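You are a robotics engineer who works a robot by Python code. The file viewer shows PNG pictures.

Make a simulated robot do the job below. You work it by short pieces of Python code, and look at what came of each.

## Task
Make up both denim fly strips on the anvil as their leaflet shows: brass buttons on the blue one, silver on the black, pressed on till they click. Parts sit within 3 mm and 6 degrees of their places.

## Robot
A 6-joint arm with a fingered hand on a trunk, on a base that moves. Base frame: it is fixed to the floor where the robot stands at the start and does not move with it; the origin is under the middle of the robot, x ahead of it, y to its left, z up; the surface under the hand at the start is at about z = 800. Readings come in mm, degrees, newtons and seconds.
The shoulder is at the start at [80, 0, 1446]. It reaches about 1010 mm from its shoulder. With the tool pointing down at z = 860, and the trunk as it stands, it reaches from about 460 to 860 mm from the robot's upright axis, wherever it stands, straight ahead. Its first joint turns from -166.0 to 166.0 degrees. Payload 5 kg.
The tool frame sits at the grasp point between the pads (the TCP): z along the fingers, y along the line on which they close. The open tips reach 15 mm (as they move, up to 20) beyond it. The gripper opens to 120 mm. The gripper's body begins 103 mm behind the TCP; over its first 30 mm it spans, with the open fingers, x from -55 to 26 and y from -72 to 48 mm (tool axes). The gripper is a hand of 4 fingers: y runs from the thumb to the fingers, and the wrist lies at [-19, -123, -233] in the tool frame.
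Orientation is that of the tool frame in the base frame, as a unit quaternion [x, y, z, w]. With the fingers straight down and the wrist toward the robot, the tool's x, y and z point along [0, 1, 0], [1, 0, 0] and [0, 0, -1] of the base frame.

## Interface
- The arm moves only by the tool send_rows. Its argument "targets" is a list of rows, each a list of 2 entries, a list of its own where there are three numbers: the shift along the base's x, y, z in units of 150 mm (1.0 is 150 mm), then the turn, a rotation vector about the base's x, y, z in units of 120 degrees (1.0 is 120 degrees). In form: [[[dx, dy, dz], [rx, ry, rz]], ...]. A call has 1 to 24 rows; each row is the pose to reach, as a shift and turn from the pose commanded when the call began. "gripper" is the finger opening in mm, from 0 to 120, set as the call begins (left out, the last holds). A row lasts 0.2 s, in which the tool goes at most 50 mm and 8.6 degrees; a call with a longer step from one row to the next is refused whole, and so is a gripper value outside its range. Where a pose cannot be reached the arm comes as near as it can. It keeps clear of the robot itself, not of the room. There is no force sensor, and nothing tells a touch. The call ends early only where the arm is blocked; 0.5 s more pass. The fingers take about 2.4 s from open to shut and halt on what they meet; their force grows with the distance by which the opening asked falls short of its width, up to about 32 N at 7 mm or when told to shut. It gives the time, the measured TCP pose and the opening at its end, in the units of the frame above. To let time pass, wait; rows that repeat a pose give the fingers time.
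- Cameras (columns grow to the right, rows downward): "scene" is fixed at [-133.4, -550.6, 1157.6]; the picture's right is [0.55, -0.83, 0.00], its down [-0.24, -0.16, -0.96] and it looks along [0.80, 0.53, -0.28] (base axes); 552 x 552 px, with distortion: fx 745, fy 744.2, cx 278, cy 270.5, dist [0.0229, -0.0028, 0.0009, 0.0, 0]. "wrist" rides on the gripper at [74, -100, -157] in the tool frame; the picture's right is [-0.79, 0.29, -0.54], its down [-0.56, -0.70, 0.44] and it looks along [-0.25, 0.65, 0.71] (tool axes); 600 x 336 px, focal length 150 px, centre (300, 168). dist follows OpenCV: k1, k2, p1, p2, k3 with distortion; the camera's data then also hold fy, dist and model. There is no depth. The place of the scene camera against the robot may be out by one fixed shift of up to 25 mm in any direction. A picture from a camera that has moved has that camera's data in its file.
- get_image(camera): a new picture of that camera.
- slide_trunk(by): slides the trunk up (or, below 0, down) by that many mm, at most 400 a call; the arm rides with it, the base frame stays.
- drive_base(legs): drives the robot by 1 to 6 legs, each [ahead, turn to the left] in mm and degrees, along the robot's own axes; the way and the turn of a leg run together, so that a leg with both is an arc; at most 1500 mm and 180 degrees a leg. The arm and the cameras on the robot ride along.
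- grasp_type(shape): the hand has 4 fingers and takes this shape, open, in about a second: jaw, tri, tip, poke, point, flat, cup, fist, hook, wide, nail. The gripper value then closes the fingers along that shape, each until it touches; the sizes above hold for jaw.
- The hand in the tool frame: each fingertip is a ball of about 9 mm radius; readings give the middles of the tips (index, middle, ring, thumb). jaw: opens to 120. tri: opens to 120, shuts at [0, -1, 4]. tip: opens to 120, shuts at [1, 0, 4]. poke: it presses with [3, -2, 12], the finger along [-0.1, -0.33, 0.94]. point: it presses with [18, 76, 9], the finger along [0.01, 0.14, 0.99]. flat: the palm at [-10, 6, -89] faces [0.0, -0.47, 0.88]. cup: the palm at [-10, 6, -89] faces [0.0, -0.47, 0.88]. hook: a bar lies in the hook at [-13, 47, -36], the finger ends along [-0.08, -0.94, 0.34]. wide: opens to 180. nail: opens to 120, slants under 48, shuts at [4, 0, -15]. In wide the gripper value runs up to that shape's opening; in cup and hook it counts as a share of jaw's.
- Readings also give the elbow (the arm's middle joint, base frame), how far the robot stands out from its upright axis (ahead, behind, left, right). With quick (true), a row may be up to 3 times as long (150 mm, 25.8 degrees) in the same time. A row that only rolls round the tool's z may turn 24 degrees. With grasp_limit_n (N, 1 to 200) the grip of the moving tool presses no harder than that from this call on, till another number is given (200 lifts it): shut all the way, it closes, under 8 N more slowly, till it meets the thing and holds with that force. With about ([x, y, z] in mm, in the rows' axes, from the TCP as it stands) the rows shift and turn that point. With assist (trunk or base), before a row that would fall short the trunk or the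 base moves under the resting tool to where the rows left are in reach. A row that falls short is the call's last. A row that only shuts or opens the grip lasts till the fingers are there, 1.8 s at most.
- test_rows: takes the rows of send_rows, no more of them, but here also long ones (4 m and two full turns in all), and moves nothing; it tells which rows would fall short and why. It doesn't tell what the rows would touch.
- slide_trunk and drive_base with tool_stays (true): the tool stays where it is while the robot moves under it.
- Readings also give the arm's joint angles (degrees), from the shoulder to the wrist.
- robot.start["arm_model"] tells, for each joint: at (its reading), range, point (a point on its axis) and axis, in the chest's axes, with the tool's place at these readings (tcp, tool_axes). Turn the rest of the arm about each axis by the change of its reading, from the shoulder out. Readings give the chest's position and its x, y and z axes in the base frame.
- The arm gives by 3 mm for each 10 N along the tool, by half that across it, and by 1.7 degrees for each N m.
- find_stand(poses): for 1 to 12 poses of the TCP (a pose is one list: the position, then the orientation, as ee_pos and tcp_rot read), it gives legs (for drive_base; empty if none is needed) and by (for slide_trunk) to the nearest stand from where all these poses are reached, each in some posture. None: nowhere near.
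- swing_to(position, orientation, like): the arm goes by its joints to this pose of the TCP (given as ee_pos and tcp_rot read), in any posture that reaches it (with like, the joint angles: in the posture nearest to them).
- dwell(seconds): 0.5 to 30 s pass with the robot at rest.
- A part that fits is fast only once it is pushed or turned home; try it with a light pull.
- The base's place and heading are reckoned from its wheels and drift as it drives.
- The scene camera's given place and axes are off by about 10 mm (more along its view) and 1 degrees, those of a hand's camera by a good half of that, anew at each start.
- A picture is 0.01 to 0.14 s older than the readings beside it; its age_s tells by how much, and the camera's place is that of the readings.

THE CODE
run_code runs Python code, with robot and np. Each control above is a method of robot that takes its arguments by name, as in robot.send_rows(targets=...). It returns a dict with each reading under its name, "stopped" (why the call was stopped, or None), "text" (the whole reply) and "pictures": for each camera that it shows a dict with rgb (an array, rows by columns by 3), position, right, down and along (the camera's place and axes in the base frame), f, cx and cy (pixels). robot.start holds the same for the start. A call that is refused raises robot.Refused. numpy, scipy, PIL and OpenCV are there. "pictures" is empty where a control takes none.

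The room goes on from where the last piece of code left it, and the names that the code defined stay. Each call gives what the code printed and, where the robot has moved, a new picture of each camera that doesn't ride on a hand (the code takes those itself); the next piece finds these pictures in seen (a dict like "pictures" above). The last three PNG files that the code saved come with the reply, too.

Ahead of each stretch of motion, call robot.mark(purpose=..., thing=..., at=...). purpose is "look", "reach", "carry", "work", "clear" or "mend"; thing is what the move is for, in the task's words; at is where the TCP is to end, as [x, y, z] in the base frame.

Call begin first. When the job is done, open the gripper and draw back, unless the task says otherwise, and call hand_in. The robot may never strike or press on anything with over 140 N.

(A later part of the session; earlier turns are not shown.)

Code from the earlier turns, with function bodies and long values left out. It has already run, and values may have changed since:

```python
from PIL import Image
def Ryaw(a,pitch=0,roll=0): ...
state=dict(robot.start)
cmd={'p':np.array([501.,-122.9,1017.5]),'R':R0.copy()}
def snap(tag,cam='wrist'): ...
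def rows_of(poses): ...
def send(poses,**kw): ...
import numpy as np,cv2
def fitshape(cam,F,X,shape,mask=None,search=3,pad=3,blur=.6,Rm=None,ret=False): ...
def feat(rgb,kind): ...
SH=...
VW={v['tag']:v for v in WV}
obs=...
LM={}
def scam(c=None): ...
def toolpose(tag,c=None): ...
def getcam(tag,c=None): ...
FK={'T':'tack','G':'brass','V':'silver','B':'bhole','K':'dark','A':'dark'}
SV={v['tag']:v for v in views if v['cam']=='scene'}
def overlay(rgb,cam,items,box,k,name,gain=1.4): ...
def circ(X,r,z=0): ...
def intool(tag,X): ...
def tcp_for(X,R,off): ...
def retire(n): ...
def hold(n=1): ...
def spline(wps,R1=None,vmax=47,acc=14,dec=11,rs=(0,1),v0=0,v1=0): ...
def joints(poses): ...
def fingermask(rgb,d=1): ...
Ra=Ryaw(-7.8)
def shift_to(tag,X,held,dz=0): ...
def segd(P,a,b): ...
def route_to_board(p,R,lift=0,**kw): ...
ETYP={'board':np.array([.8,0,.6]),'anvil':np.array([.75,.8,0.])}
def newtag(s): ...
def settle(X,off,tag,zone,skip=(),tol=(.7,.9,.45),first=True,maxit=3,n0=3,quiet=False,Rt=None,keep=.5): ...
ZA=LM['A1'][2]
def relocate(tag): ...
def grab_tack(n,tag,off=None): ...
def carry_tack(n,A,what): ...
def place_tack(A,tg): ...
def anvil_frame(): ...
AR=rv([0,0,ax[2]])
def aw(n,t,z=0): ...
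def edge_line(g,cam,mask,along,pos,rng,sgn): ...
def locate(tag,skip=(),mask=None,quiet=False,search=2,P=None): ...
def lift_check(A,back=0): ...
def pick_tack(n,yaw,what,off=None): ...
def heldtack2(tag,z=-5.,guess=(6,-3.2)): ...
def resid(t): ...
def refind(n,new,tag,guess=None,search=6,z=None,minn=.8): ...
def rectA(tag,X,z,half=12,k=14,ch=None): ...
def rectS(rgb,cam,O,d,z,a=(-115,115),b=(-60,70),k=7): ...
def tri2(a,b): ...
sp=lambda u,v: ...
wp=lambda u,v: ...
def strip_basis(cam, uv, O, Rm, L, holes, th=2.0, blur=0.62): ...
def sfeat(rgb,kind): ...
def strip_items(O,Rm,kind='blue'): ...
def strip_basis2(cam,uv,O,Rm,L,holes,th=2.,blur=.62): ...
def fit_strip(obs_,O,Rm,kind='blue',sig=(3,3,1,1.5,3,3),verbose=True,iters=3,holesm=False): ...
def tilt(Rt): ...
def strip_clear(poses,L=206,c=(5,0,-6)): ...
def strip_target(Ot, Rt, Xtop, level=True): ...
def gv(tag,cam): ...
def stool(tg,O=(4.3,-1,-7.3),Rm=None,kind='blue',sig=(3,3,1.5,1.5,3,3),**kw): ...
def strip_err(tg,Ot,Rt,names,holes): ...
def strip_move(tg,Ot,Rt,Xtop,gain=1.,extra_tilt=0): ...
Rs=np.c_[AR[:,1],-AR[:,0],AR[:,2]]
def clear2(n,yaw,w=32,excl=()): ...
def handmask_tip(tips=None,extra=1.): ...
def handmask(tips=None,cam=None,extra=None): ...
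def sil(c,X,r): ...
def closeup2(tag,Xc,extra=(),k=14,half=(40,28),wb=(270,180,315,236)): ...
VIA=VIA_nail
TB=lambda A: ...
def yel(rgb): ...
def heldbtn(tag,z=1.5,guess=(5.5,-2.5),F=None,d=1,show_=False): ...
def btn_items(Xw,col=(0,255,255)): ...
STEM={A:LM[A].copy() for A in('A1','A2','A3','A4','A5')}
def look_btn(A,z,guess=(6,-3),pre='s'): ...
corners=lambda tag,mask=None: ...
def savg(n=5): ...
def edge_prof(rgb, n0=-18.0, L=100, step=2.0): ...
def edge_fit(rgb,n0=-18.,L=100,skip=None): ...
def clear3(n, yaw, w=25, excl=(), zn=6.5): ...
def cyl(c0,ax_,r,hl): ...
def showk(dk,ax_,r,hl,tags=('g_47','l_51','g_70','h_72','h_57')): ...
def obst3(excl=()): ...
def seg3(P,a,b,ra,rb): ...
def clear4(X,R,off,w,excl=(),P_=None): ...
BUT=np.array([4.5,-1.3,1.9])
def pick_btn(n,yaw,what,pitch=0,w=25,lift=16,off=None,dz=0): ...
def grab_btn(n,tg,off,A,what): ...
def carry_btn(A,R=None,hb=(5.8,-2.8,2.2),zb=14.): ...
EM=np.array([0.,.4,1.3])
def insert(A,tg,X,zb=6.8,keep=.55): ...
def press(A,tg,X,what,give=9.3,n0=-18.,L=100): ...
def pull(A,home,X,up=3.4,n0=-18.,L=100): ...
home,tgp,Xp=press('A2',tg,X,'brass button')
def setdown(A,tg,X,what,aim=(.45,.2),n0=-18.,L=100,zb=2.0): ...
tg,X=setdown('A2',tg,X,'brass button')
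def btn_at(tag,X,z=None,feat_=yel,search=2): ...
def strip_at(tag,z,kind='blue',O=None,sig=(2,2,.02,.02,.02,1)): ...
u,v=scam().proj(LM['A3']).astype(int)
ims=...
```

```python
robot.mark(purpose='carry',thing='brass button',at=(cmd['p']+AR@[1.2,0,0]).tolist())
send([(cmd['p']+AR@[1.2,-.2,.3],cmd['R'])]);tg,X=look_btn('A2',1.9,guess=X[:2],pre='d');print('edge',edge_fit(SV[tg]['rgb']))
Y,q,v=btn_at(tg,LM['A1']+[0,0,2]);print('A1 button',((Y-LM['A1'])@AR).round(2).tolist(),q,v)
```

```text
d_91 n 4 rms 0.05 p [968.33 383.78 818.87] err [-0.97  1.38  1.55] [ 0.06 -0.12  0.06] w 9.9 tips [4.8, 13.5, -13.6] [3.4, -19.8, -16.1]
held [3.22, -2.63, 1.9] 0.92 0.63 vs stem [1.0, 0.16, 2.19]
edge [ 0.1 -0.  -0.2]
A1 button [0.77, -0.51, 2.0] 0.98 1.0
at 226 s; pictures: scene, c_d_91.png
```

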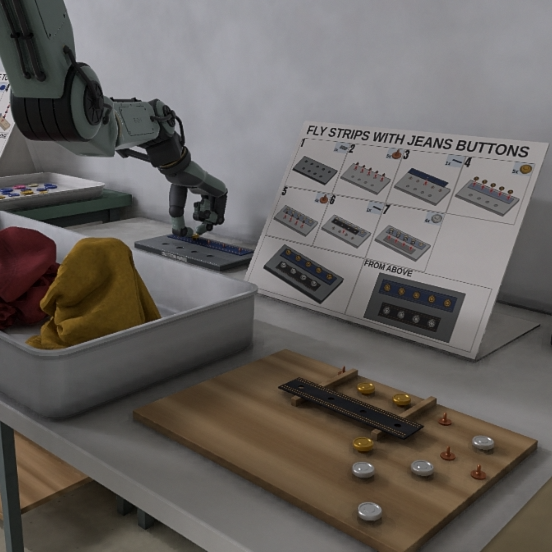

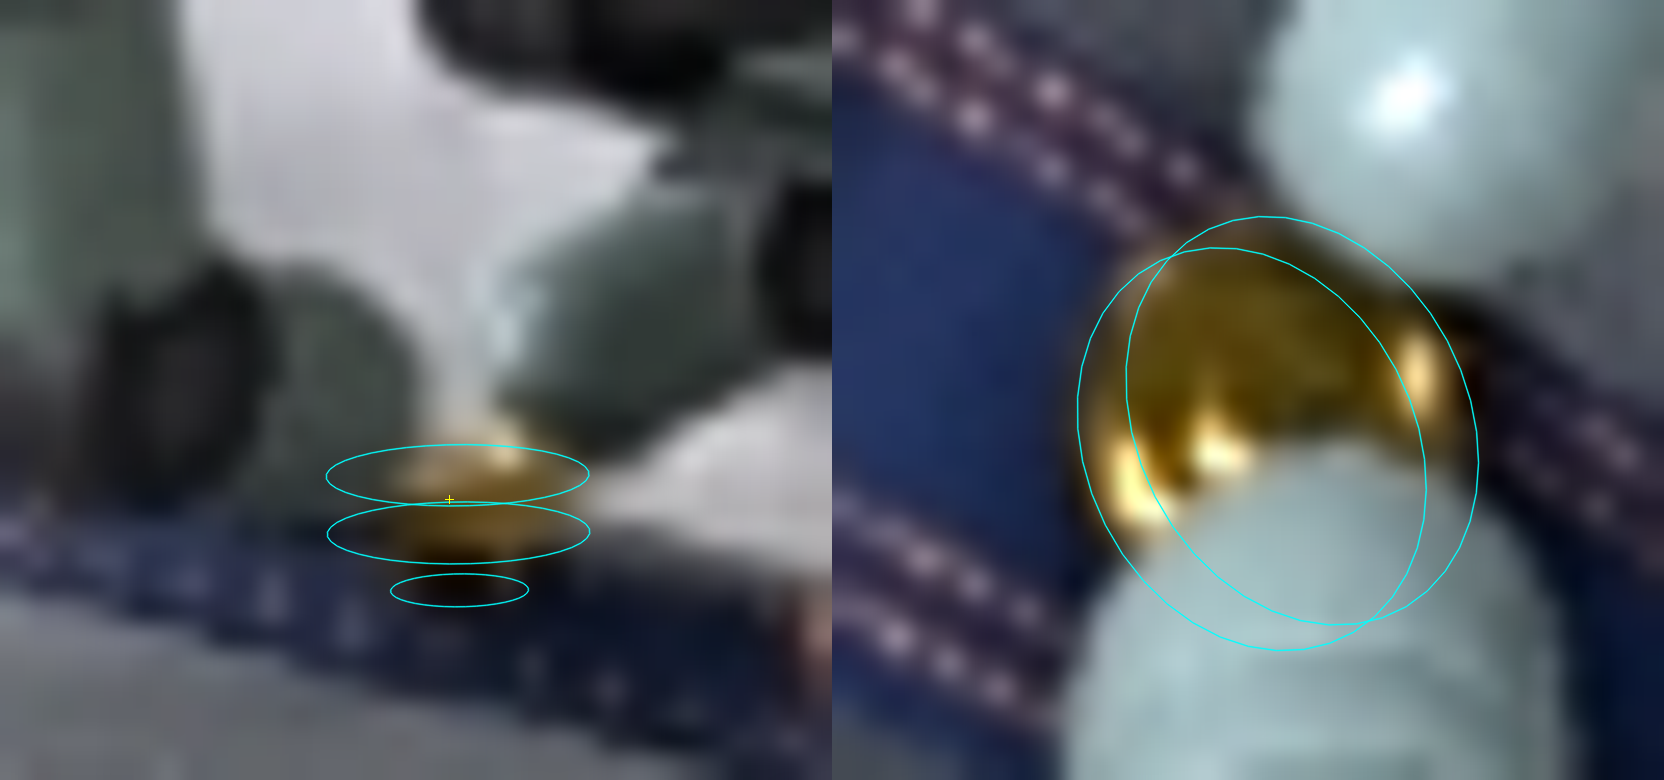

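```python
def let_go(A,what,w=25):
    robot.mark(purpose='clear',thing=what,at=(cmd['p']+[0,0,16]).tolist())
    send(hold(),gripper=w);tg=newtag('o');locate(tg,quiet=True);SV[tg]=snap(tg,'scene');return tg
tg=let_go('A2','brass button');print(edge_fit(SV[tg]['rgb']))
P_=obst3({'G3'})
for y in(-60,-65,-70,-75,50,55):
    R=Ryaw(y);t=tcp_for(LM['G3'],R,BUT);ps_=route_to_board(t+[0,0,13],R,16)
    J=joints(ps_[:24]);print(y,len(ps_),clear4(LM['G3'],R,BUT,23,P_=P_),'q2 min',J[:,4].min().round(1),'q6 min',J[:,8].min().round(1),'err',J[:,10].max().round(1))
```

```text
[ 0.  -0.1 -0.2]
-60 23 (2.6, 'index', 'black') q2 min -17.1 q6 min -73.1 err 0.0
-65 23 (5.0, 'index', 'black') q2 min -17.3 q6 min -73.1 err 0.0
-70 23 (7.6, 'index', 'black') q2 min -17.5 q6 min -73.1 err 0.0
-75 23 (10.3, 'index', 'black') q2 min -17.6 q6 min -73.1 err 0.0
50 23 (3.6, 'imid', 'black') q2 min -12.5 q6 min -115.0 err 19.3
55 23 (5.9, 'imid', 'black') q2 min -12.5 q6 min -115.0 err 26.7
at 227 s; pictures: scene
```

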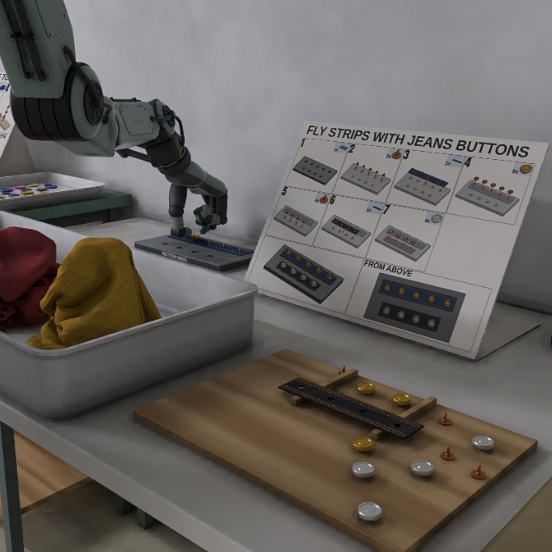

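```python
RS={'out':(.3,.93),'back':(.03,.7)}
def route_to_board(p,R,lift=0,**kw):
    c=cmd['p'];w_=[c+[0,0,lift]] if lift else []
    w_+=[np.array([c[0]-45,c[1]-12,max(c[2]+lift+15,858)])]+[np.array(v) for v in VIA[::-1]]
    if p[0]>520: w_[-1]=np.array([640,-95,893])
    u=w_[-1][:2]-p[:2];u/=np.linalg.norm(u)
    w_+=[p+[*(u*30),24],p]
    return spline(w_,R,vmax=49,acc=16,dec=10,rs=RS['out'],**kw)
def route_to_anvil(p,R,**kw):
    c=cmd['p'];w_=[np.array(v) for v in VIA]
    if c[0]>520: w_[0]=np.array([640,-95,893])
    w_+=[p+[-30,-14,26],p]
    return spline(w_,R,vmax=49,acc=18,dec=10,rs=RS['back'],**kw)
R=Ryaw(-63);t=tcp_for(LM['G3'],R,BUT)
for rs in((.4,.98),(.45,.99),(.5,1.),(.55,1.)):
    RS['out']=rs;ps_=route_to_board(t+[0,0,13],R,16);J=joints(ps_);print(rs,len(ps_),J[:,4].min().round(1),robot.test_rows(targets=rows_of(ps_[:24]))['text'][:60])
```

```text
(0.4, 0.98) 23 -16.4 every row is in reach
fingertips at the last pose, as now be
(0.45, 0.99) 23 -15.9 every row is in reach
fingertips at the last pose, as now be
(0.5, 1.0) 23 -15.2 every row is in reach
fingertips at the last pose, as now be
(0.55, 1.0) 23 -14.4 every row is in reach
fingertips at the last pose, as now be
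at 227 s; pictures: scene
```

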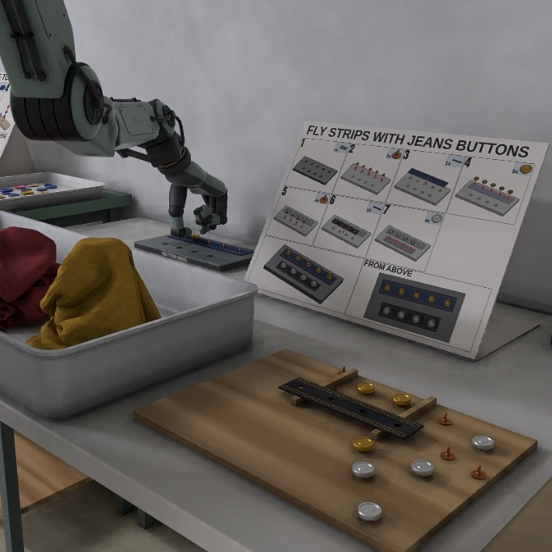

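```python
RS['out']=(.55,1.);ETYP['board']=np.array([-.7,.5,.3]);BUT=np.array([4.0,-1.3,1.65])
def grab_btn(n,tg,off,A,what):
    tg=settle(LM[n],off,tg,'board',tol=(1.3,2.2,.85),skip=[n])
    send(hold(2),gripper=0,grasp_limit_n=4)
    tg=newtag('g');locate(tg,skip=[n]);hb=intool(tg,LM[n]);print('button in tool',hb.round(2).tolist())
    closeup2(tg,LM[n],[(circ(LM[n]+[0,0,9],10),(0,255,255))],wb=(275,170,320,0))
    assert 8<state['width']<14.5
    robot.mark(purpose='carry',thing=what,at=tcp_for(STEM[A]+[0,0,2],Ra,hb).tolist())
    c=cmd['p'].copy();send([(c+[0,0,z],cmd['R']) for z in(5,13,21)]);retire(n)
    tg=newtag('l');locate(tg);p,R=toolpose(tg);Xh=p+R@hb
    closeup2(tg,Xh,[(circ(Xh+[0,0,9],10),(0,255,255))],wb=(275,170,320,0))
    return hb,tg
tg,off=pick_btn('G3',-63,'brass button',w=23)
_=closeup2(tg,LM['G3'],[(circ(LM['G3']+[0,0,9],10),(0,255,255))],k=9,half=(60,45),wb=(260,160,340,0))
```

```text
G3 scene offset px [0.15, 0.14]
23 rows
G3h_93 n 5 rms 0.15 p [ 439.29 -262.93  824.25] err [ 0.97  0.63 -0.19] [-0.19 -0.07 -0.05] w 23.0 tips [3.6, 20.8, -15.7] [2.9, -20.5, -16.1]
G3 in tool [ 2.9 -1.2 14.5] ['G4', 'T8', 'V3', 'T9', 'G5']
seen at [ 0.4 -0.6  0. ] [0.9 0.5]
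at 232 s; pictures: scene, c_G3h_93.png
```

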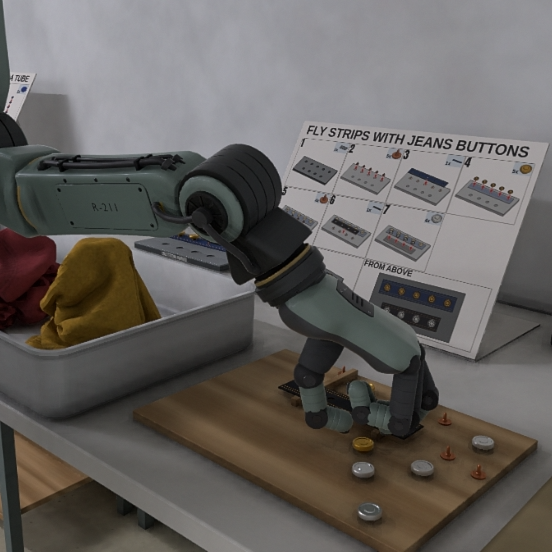

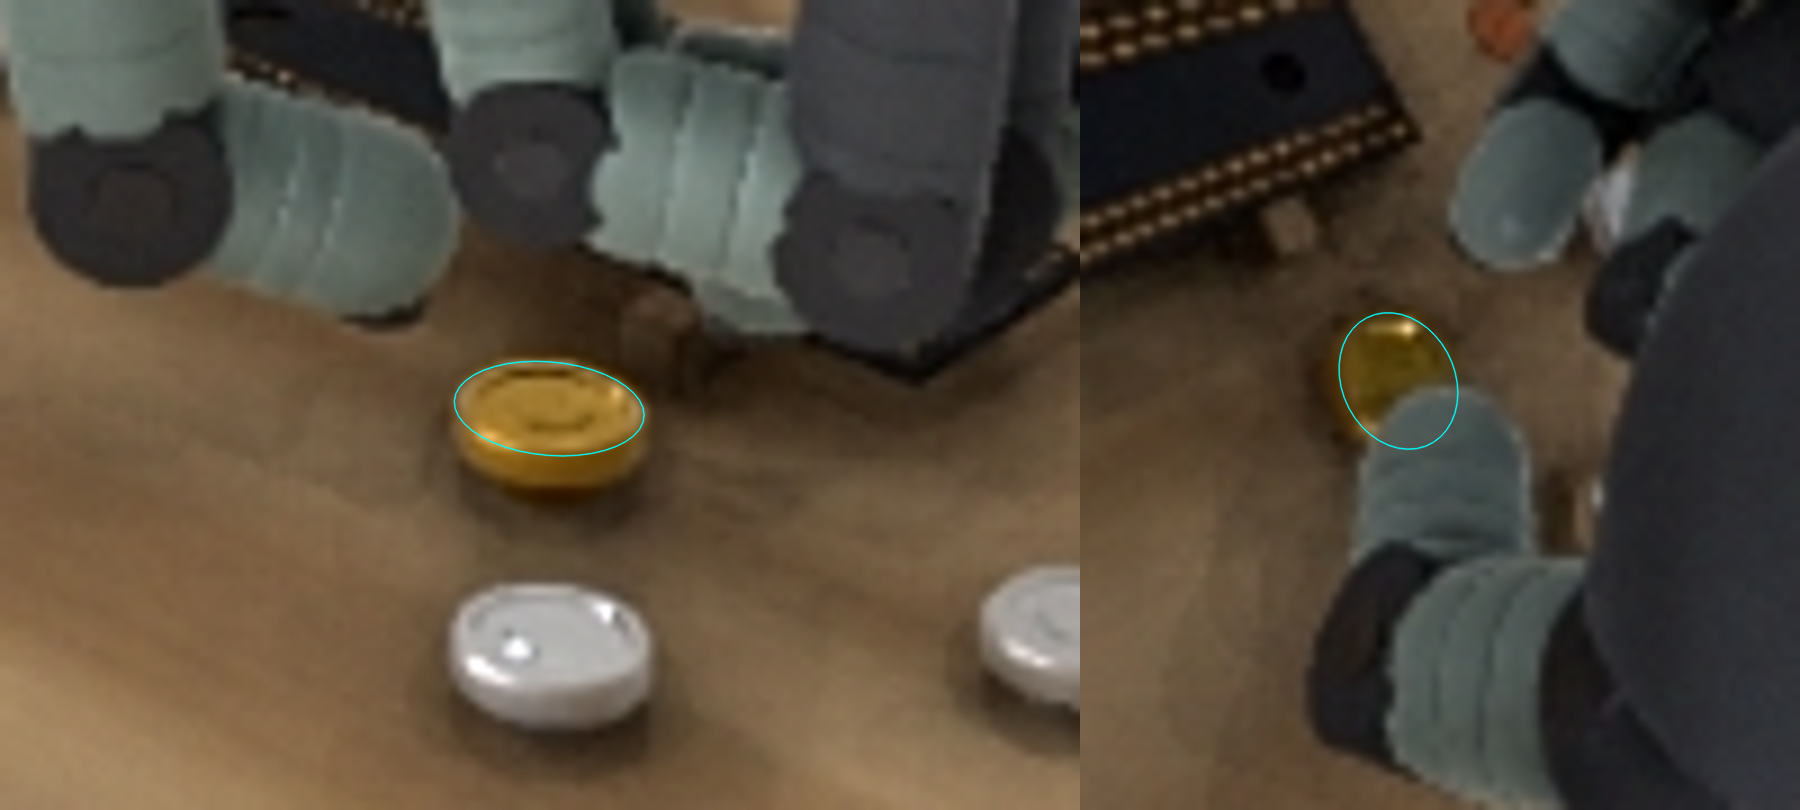

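```python
HB,tg=grab_btn('G3',tg,off,'A3','brass button')
```

```text
s_94 n 5 rms 0.08 p [ 438.44 -264.74  811.08] err [ 0.26 -0.63 -0.3 ] [-0.29 -0.04 -0.02] w 23.0 tips [3.6, 20.8, -15.7] [2.9, -20.5, -16.1]
   off by [0.43, -1.12, -0.37]
g_95 n 5 rms 0.06 p [ 438.41 -264.58  811.06] err [ 0.22 -0.46 -0.32] [-0.3  -0.03 -0.1 ] w 11.4 tips [4.8, 13.6, -14.2] [2.6, -19.1, -15.6]
button in tool [4.38, -2.26, 1.26]
l_96 n 5 rms 0.07 p [ 438.02 -264.63  834.12] err [-0.16 -0.51  1.73] [-0.29 -0.01 -0.  ] w 11.3 tips [4.8, 13.6, -14.2] [2.6, -19.1, -15.6]
at 236 s; pictures: scene, c_g_95.png, c_l_96.png
```

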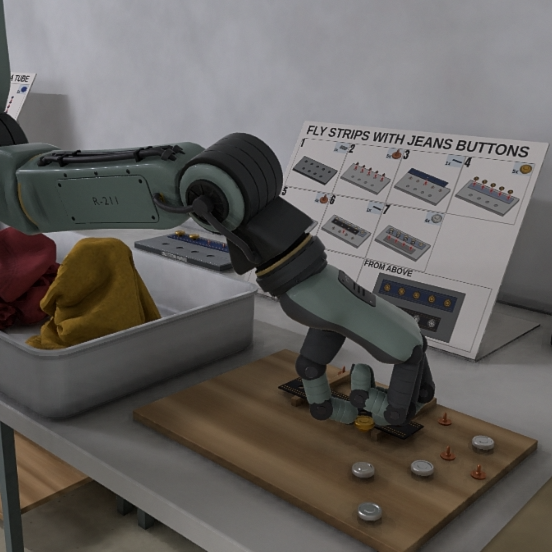

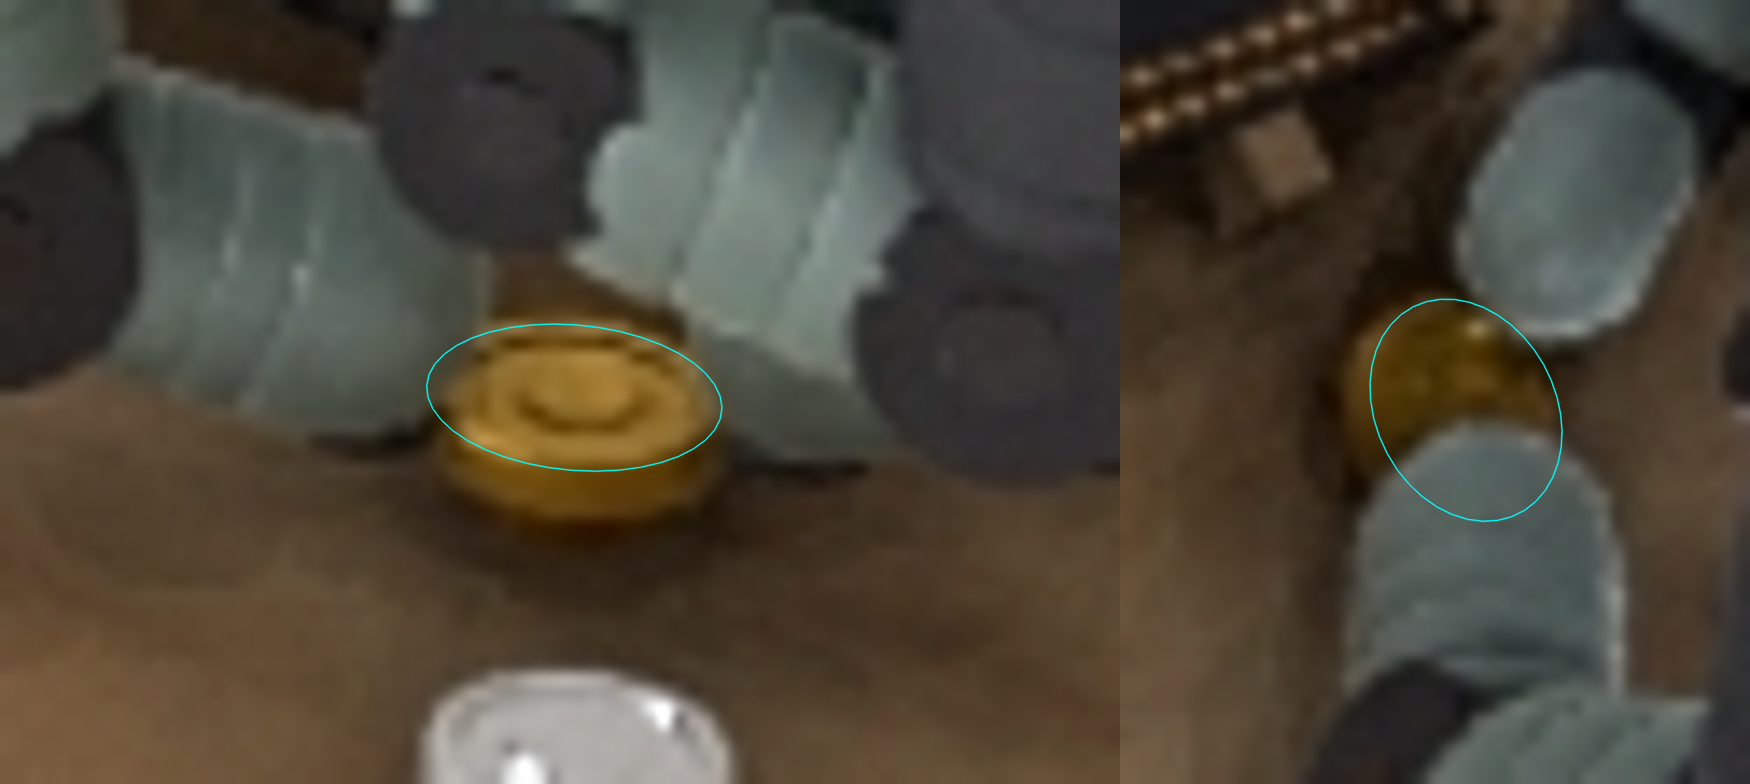

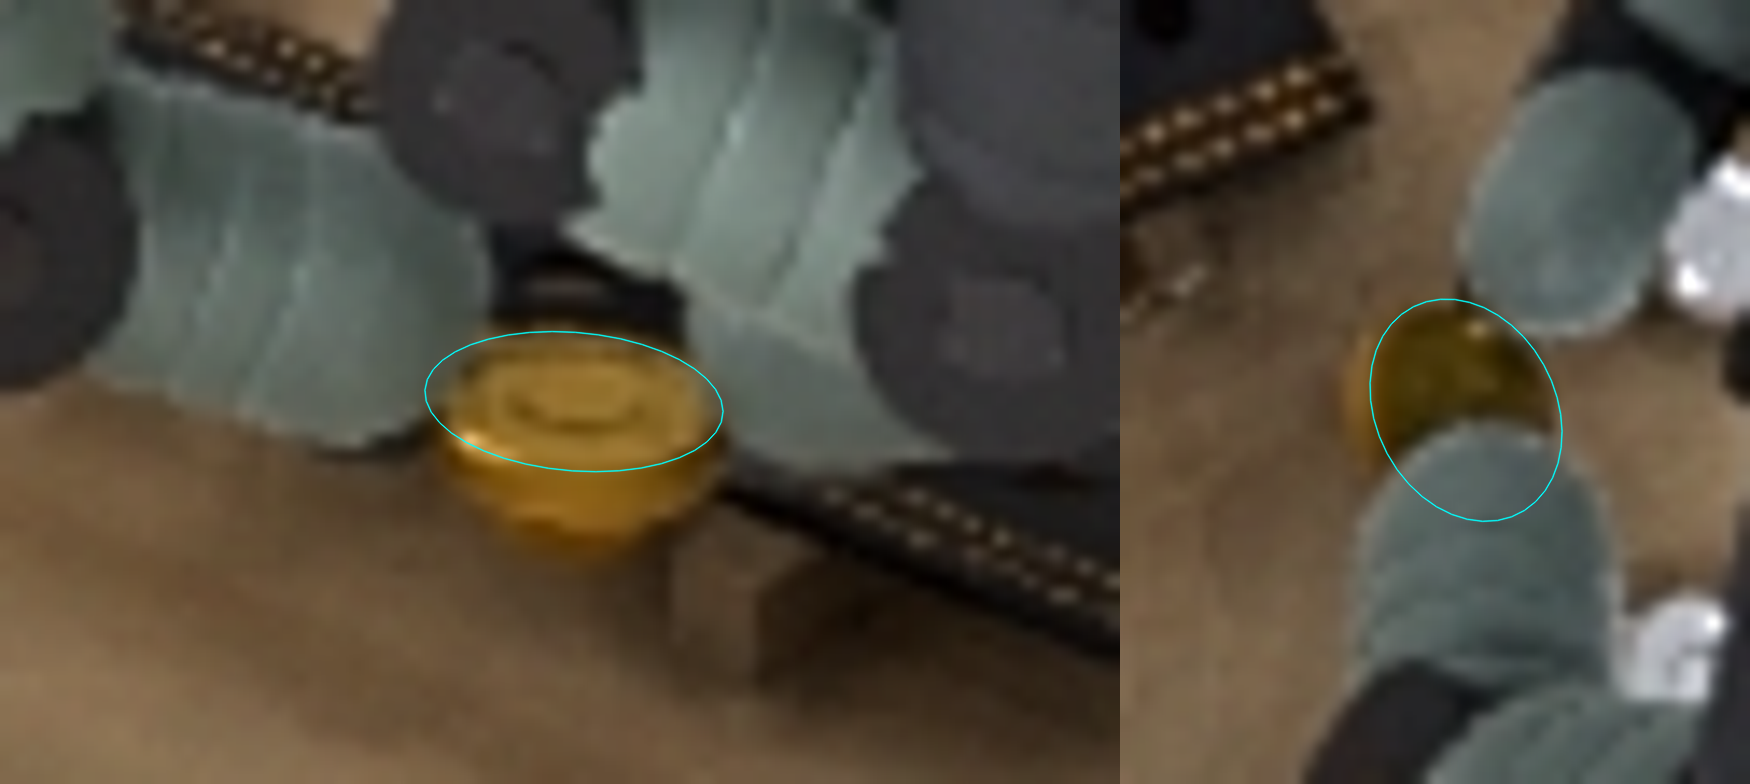

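```python
RS['back']=(.0,.45);ETYP['anvil']=np.array([-.7,.4,1.5])
tg,X=carry_btn('A3',hb=(4.4,-2.8,1.6))
for A in('A1','A2'):
    Y,q,v=btn_at(tg,LM[A]+[0,0,2]);print(A,((Y-LM[A])@AR).round(2).tolist(),q,v)
print(edge_fit(SV[tg]['rgb']))
```

```text
h_97 n 4 rms 0.04 p [963.3  341.66 831.35] err [0.72 1.44 2.46] [ 0.14 -0.17 -0.24] w 10.9 tips [4.8, 13.6, -14.2] [2.6, -19.1, -15.6]
held [4.06, -2.05, 1.6] 0.89 0.65 vs stem [2.03, 0.9, 14.97]
A1 [0.99, 0.17, 2.0] 0.98 1.0
A2 [1.5, 0.22, 2.0] 0.99 1.0
[-0.2 -0.   0.1]
at 241 s; pictures: scene, c_h_97.png
```

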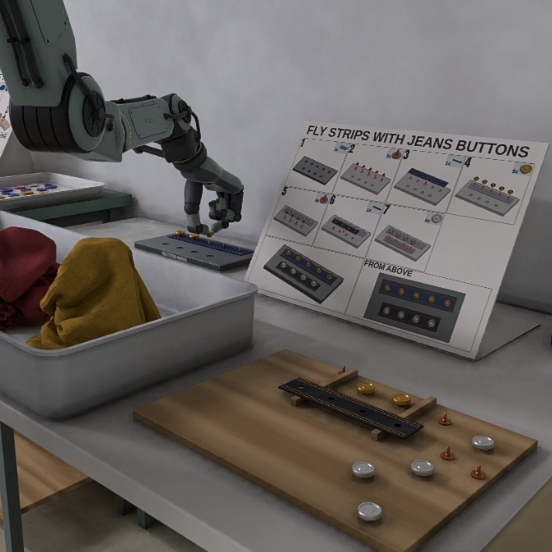

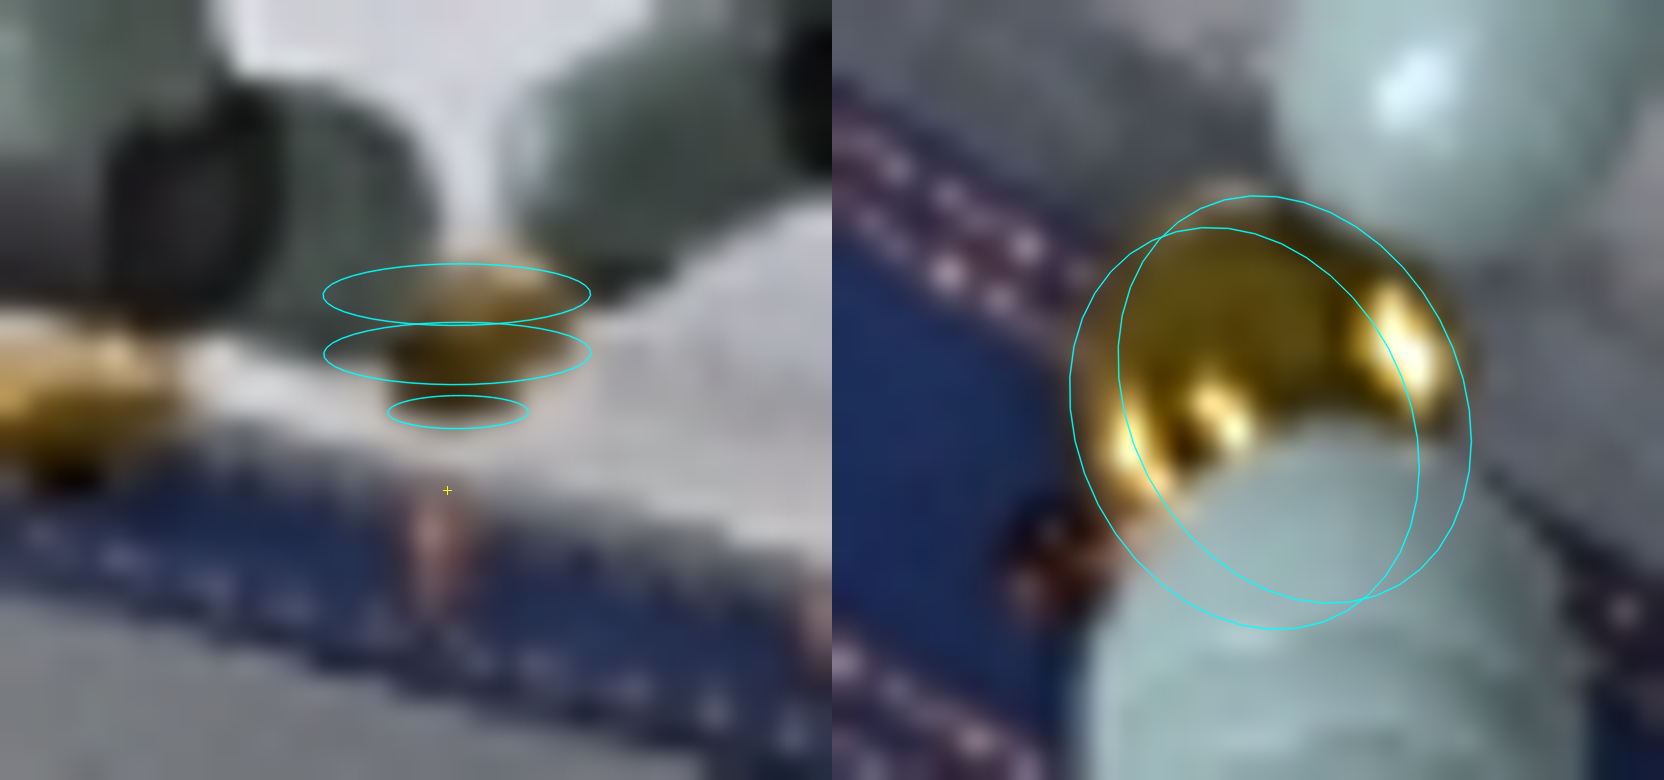

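```python
for t in('G3h_93','g_95','l_96','G7h','l_71'):
    p,R=toolpose(t);print(t,end=' ')
    for n in('G2','G3','G4','G5'):
        if n in obs[t]:
            Y,q,v=btn_at(t,LM[n],feat_=lambda r:feat(r,FK['G']));print(n,(R.T@(Y-LM[n]))[:2].round(2).tolist(),q,end=' ')
    print()
def btn3d(tag,X,rgbS,f=yel):
    Y,q,v=btn_at(tag,X,feat_=f);c=getcam(tag)
    r=fitshape(scam(),f(rgbS),Y,SH['btn'],fingermask(rgbS,0),search=2,blur=.8)
    d=(Y-c.C)/(Y-c.C)[2];s=np.linspace(-4,4,161);uv=scam().proj(Y+np.outer(s,d));i=np.abs(uv[:,1]-r[0][1]).argmin()
    return Y+s[i]*d,round(float(r[0][0]-uv[i,0]),2),round(float(r[1]),2)
Sl=gv('l_96','scene')['rgb']
for A in('A1','A2'):
    for rgbS in(Sl,):
        Y,du,q=btn3d('h_97',LM[A]+[0,0,2],rgbS);print(A,((Y-LM[A])@AR).round(2).tolist(),du,q)
u,v=scam().proj(LM['A2']).astype(int)
overlay(Sl,scam(),btn_items(LM['A1']+[0,0,2])+btn_items(LM['A2']+[0,0,2]),(u-30,v-18,u+30,v+10),26,'a.png',1.8);
```

```text
G3h_93 G4 [0.14, 0.61] 0.93 G5 [0.35, 1.29] 0.92 
g_95 G4 [0.2, 0.67] 0.94 G5 [0.15, 1.27] 0.94 
l_96 G4 [0.26, 0.71] 0.95 G5 [0.27, 0.82] 0.93 
G7h G2 [-0.72, 0.11] 0.94 G3 [-0.81, 0.17] 0.96 
l_71 G2 [-0.81, 0.24] 0.96 G3 [-0.71, 0.13] 0.96 
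A1 [0.58, 0.1, 2.75] -0.35 0.93
A2 [0.92, 0.38, 3.05] -0.29 0.92
at 241 s; pictures: a.png
```

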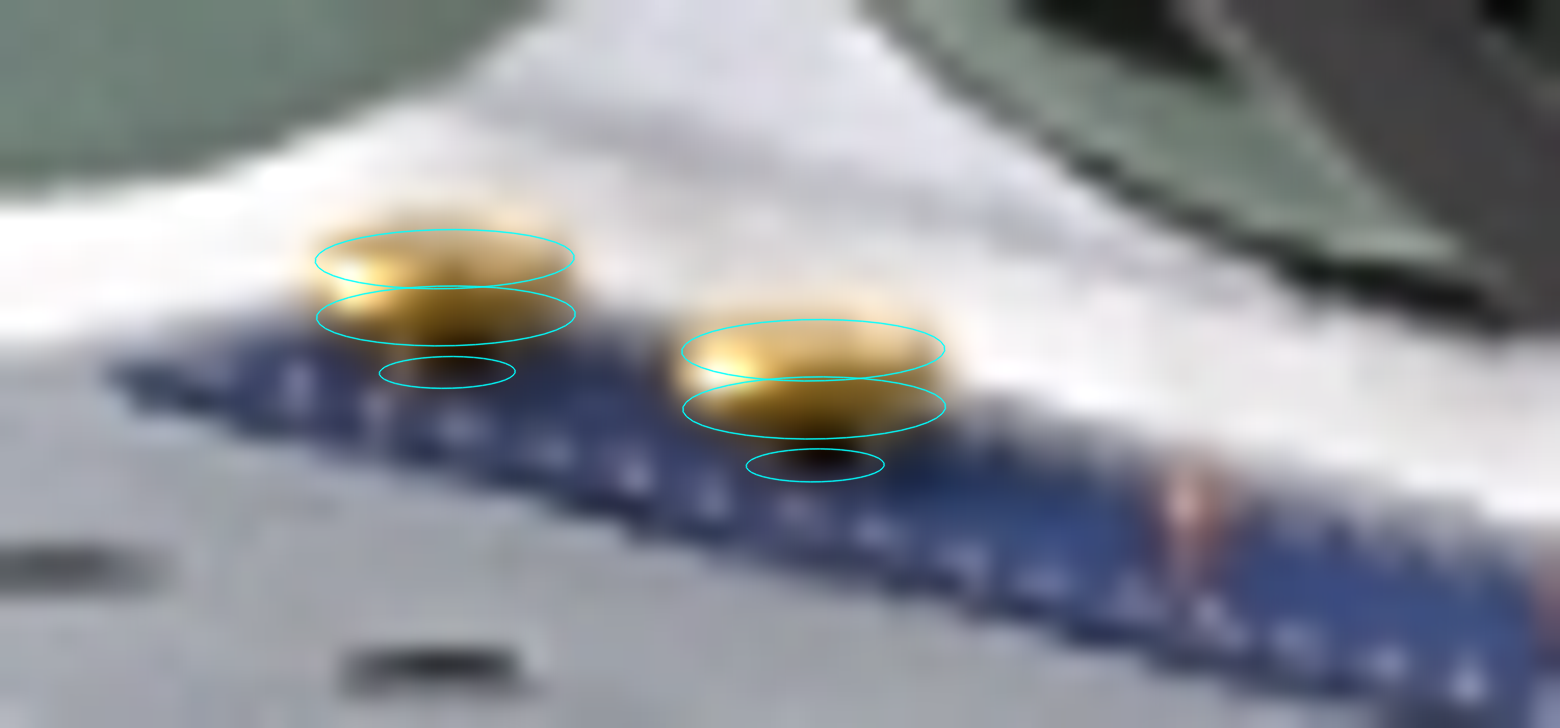

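```python
SH['btn']=[[(5.2,0),(5.2,5.2)],[(9.9,5.2),(9.9,9.7),(9.2,10.4)]]
X,_,_=heldbtn(tg,1.5,(4,-2.3));print(X)
STEM['A3']=LM['A3']+AR@[0.,0.,0]
tg,X=insert('A3',tg,X)
```

```text
[ 4.6 -2.5  1.5]
step [-1.67, -0.42, -7.75]
s_98 n 4 rms 0.05 p [960.83 340.2  822.03] err [-0.08  0.41  0.89] [ 0.11 -0.23 -0.22] w 10.9 tips [4.8, 13.6, -14.2] [2.6, -19.1, -15.6]
held [4.16, -2.25, 1.5] 0.91 0.65 vs stem [-0.11, -1.07, 5.75]
at 242 s; pictures: scene, c_s_98.png
```

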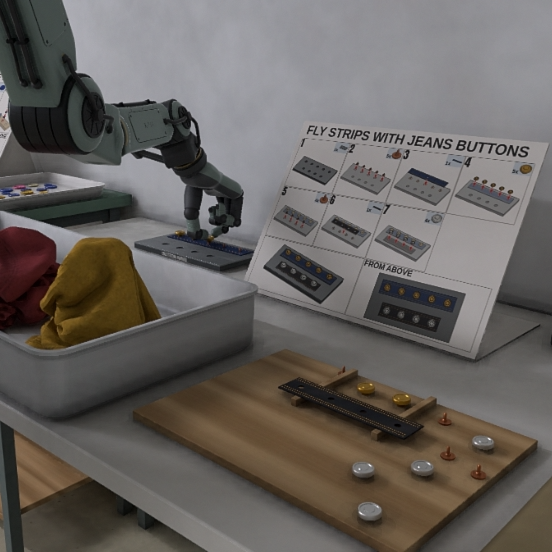

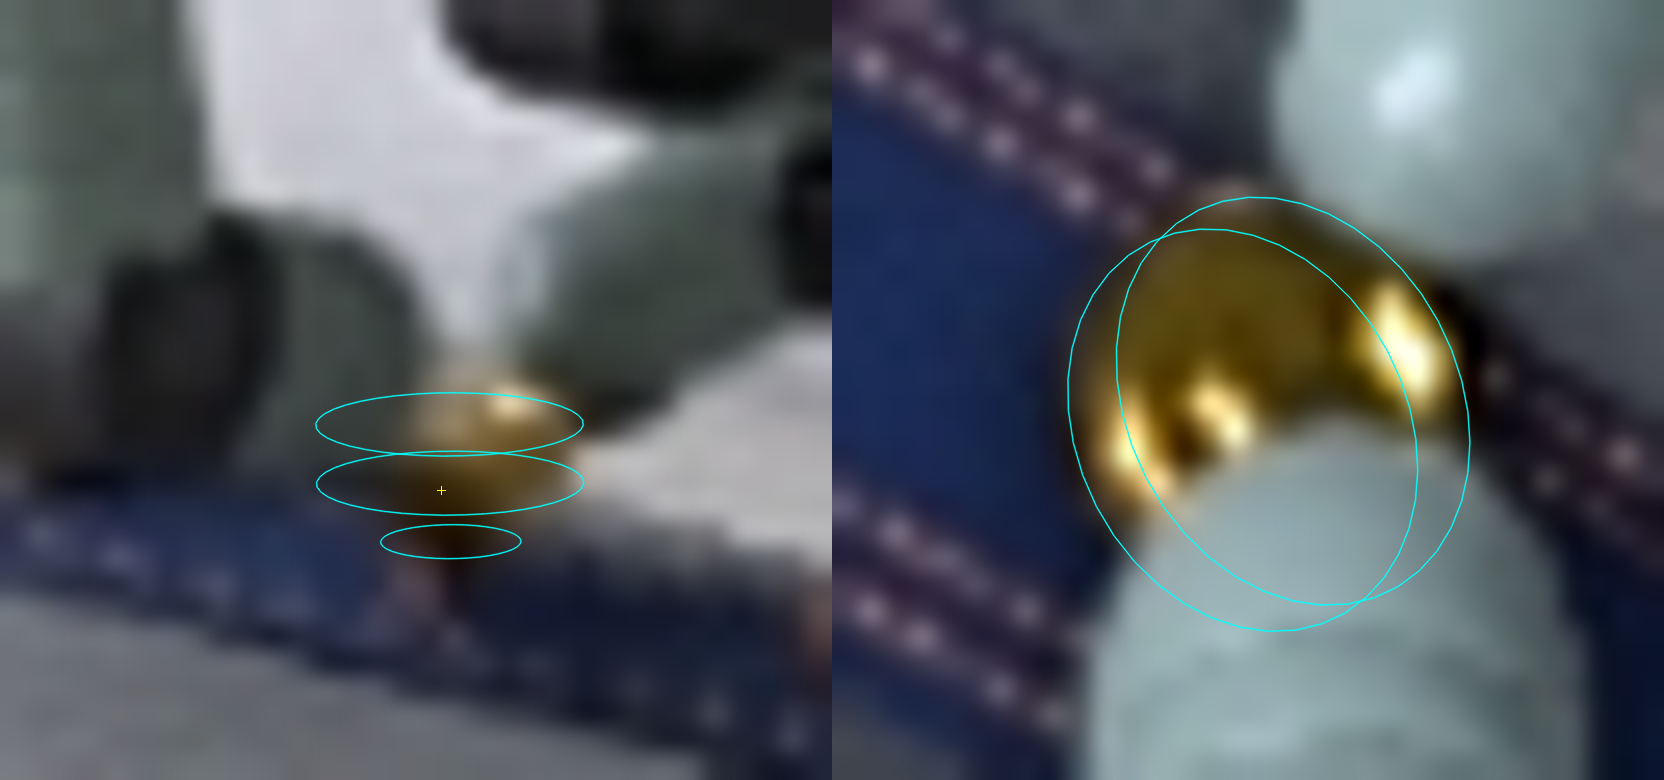

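```python
def press(A,tg,X,what,give=9.3,n0=-18.,L=100):
    d=shift_to(tg,STEM[A]+[0,0,2.1],X);d[:2]*=.8;c=cmd['p'].copy();home=c+d;e0=VW[tg]['err'][2]
    robot.mark(purpose='work',thing=what,at=home.tolist())
    ex=np.array([-1.1,.7,-give-1])
    send([(c+d*[1,1,.6],cmd['R']),(home+ex*.15,cmd['R']),(home+ex*.55,cmd['R']),(home+ex*.85,cmd['R']),(home+ex,cmd['R'])],grasp_limit_n=14)
    tg2,X2=look_btn(A,X[2]-.8,guess=X[:2],pre='p');print('force about %.0f N'%((VW[tg2]['err'][2]-e0)/.3),'edge',edge_fit(SV[tg2]['rgb'],n0,L))
    return home,tg2,X2
home,tgp,Xp=press('A3',tg,X,'brass button')
if toolpose(tgp)[0][2]-X[2]-ZA<2.2: tg,X=pull('A3',home,X,up=1.5)
```

```text
p_99 n 4 rms 0.07 p [962.1  341.5  817.73] err [ 2.08  0.17 10.54] [ 0.2  -0.75 -0.17] w 12.1 tips [4.3, 13.3, -15.0] [1.9, -18.4, -16.9]
held [3.95, -2.63, 0.7] 0.91 0.64 vs stem [0.59, 0.17, 2.23]
force about 32 N edge [-0.1  0.   0.2]
q_100 n 3 rms 0.06 p [961.08 340.74 818.86] err [-0.04  0.1  -0.13] [ 0.13 -0.19 -0.18] w 10.0 tips [4.2, 13.0, -13.8] [3.0, -18.1, -15.8]
held [4.59, -2.98, 1.5] 0.91 0.63 vs stem [-0.67, -0.08, 2.58]
edge [-0.1  0.2  0.4]
at 244 s; pictures: scene, c_p_99.png, c_q_100.png
```

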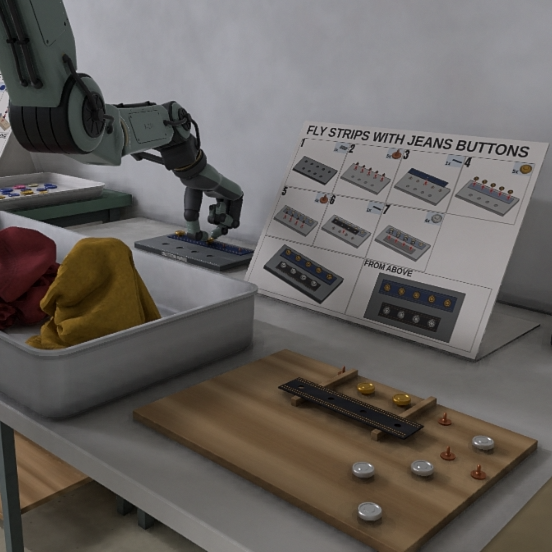

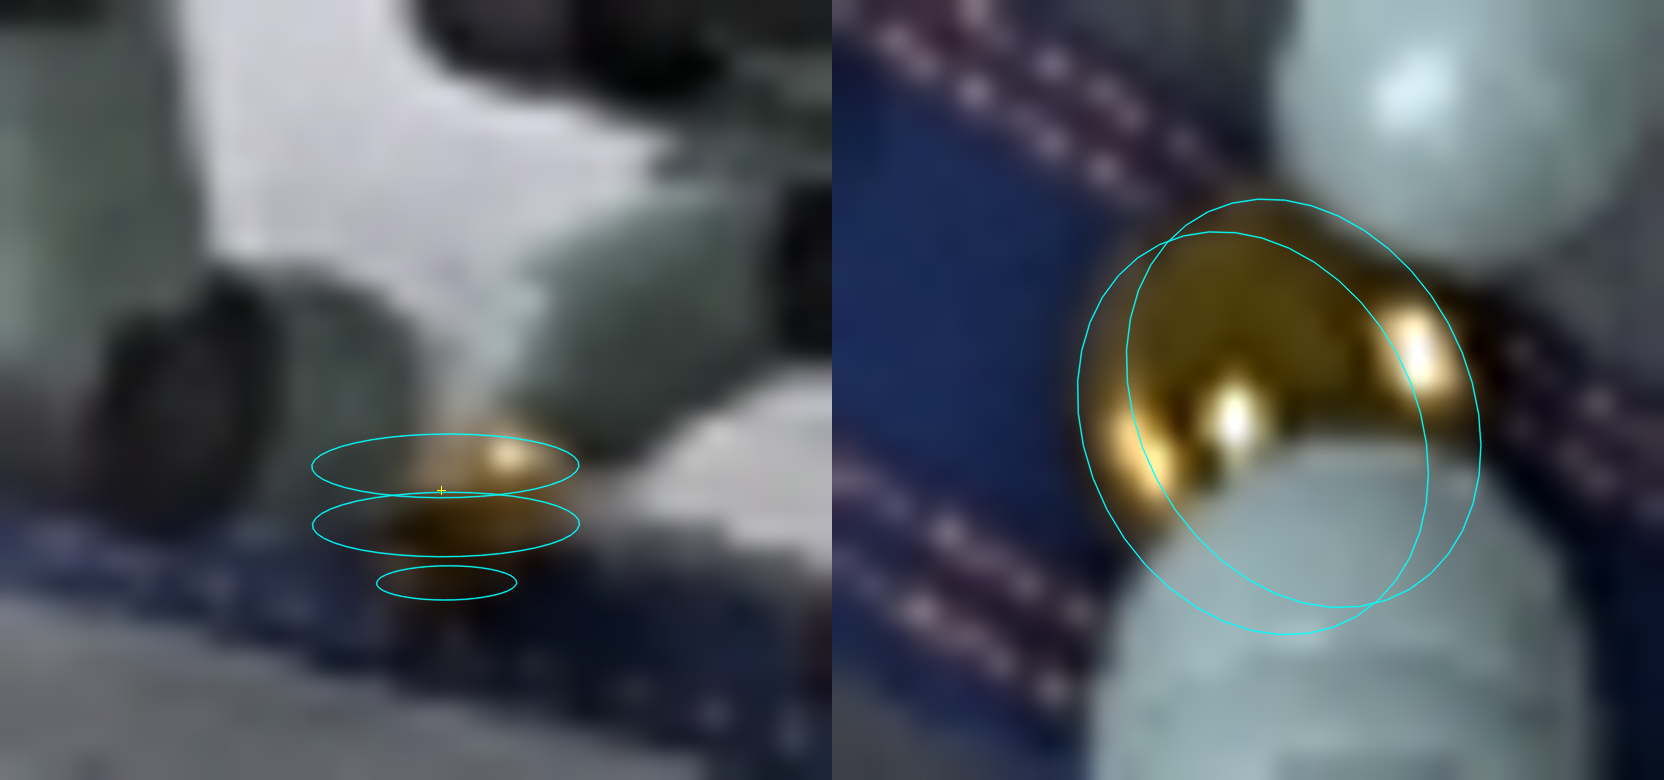

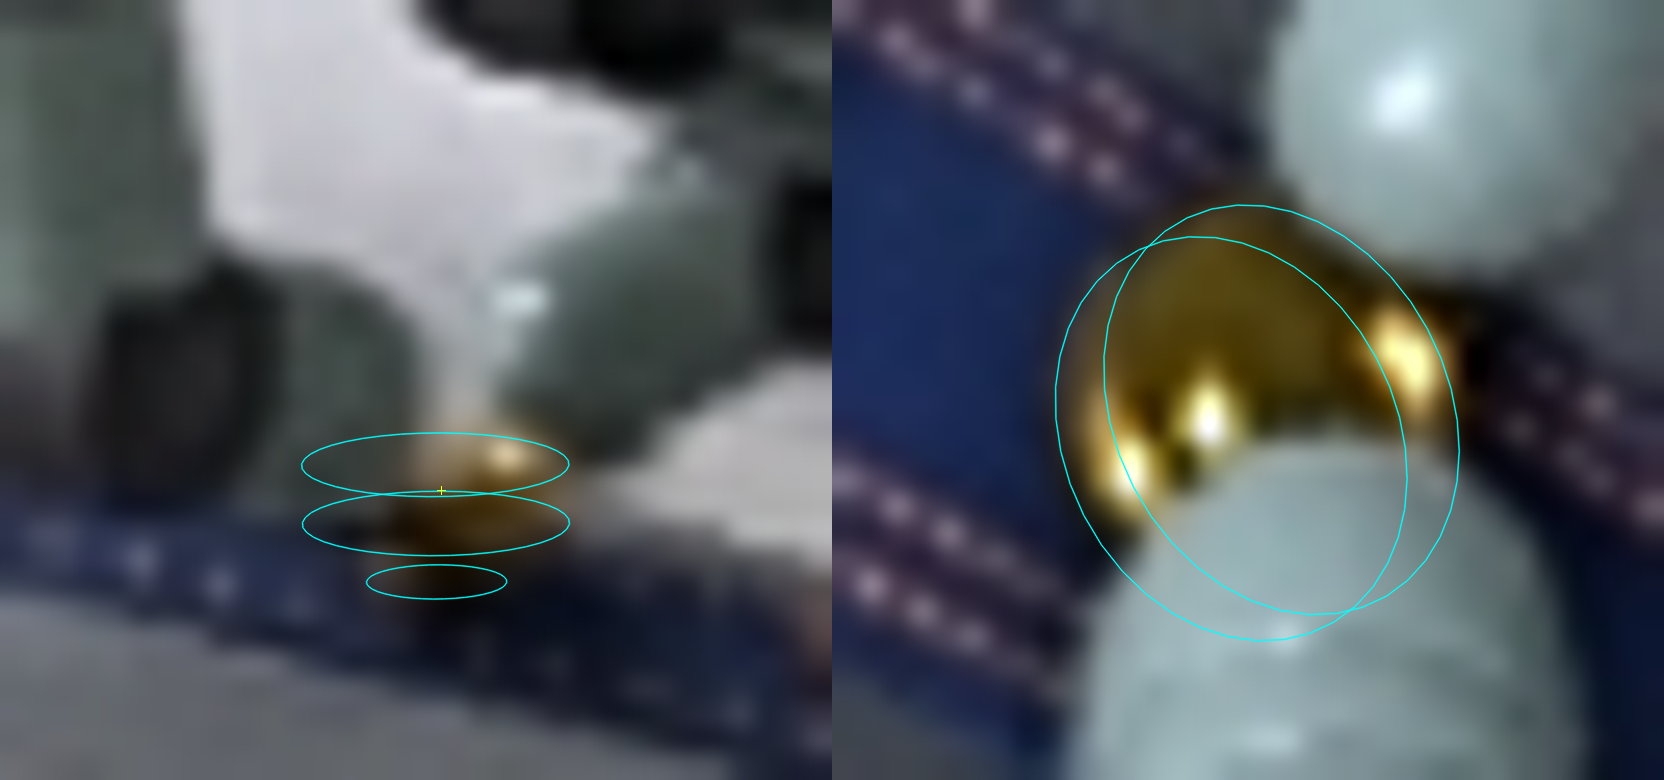

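```python
def pull_more(A,X,d,n0=-18.,L=100):
    send([(cmd['p']+d,cmd['R'])]);tg,X=look_btn(A,X[2],guess=X[:2],pre='q');print('edge',edge_fit(SV[tg]['rgb'],n0,L));return tg,X
tg,X=pull_more('A3',X,AR@[.4,0,1.1])
def rise(t0,t1,names,kind=yel):
    # rise of the neighbouring buttons, as the wrist camera sees it (lateral shift not separated)
    for A in names:
        a=btn_at(t0,LM[A]+[0,0,2],feat_=kind)[0];b=btn_at(t1,LM[A]+[0,0,2],feat_=kind)[0];print(A,'apparent shift',((b-a)@AR)[:2].round(2).tolist(),end='; ')
rise(tgp,tg,('A1','A2'))
```

```text
q_101 n 3 rms 0.02 p [960.41 340.29 820.57] err [-1.11 -0.29  0.49] [ 0.11 -0.32 -0.27] w 10.1 tips [4.2, 13.0, -13.8] [3.0, -18.1, -15.8]
held [4.44, -2.55, 1.5] 0.89 0.66 vs stem [-0.84, -0.76, 4.29]
edge [0.6 0.8 1.1]
A1 apparent shift [-0.14, -0.37]; A2 apparent shift [0.03, -0.45];
at 245 s; pictures: scene, c_q_101.png
```

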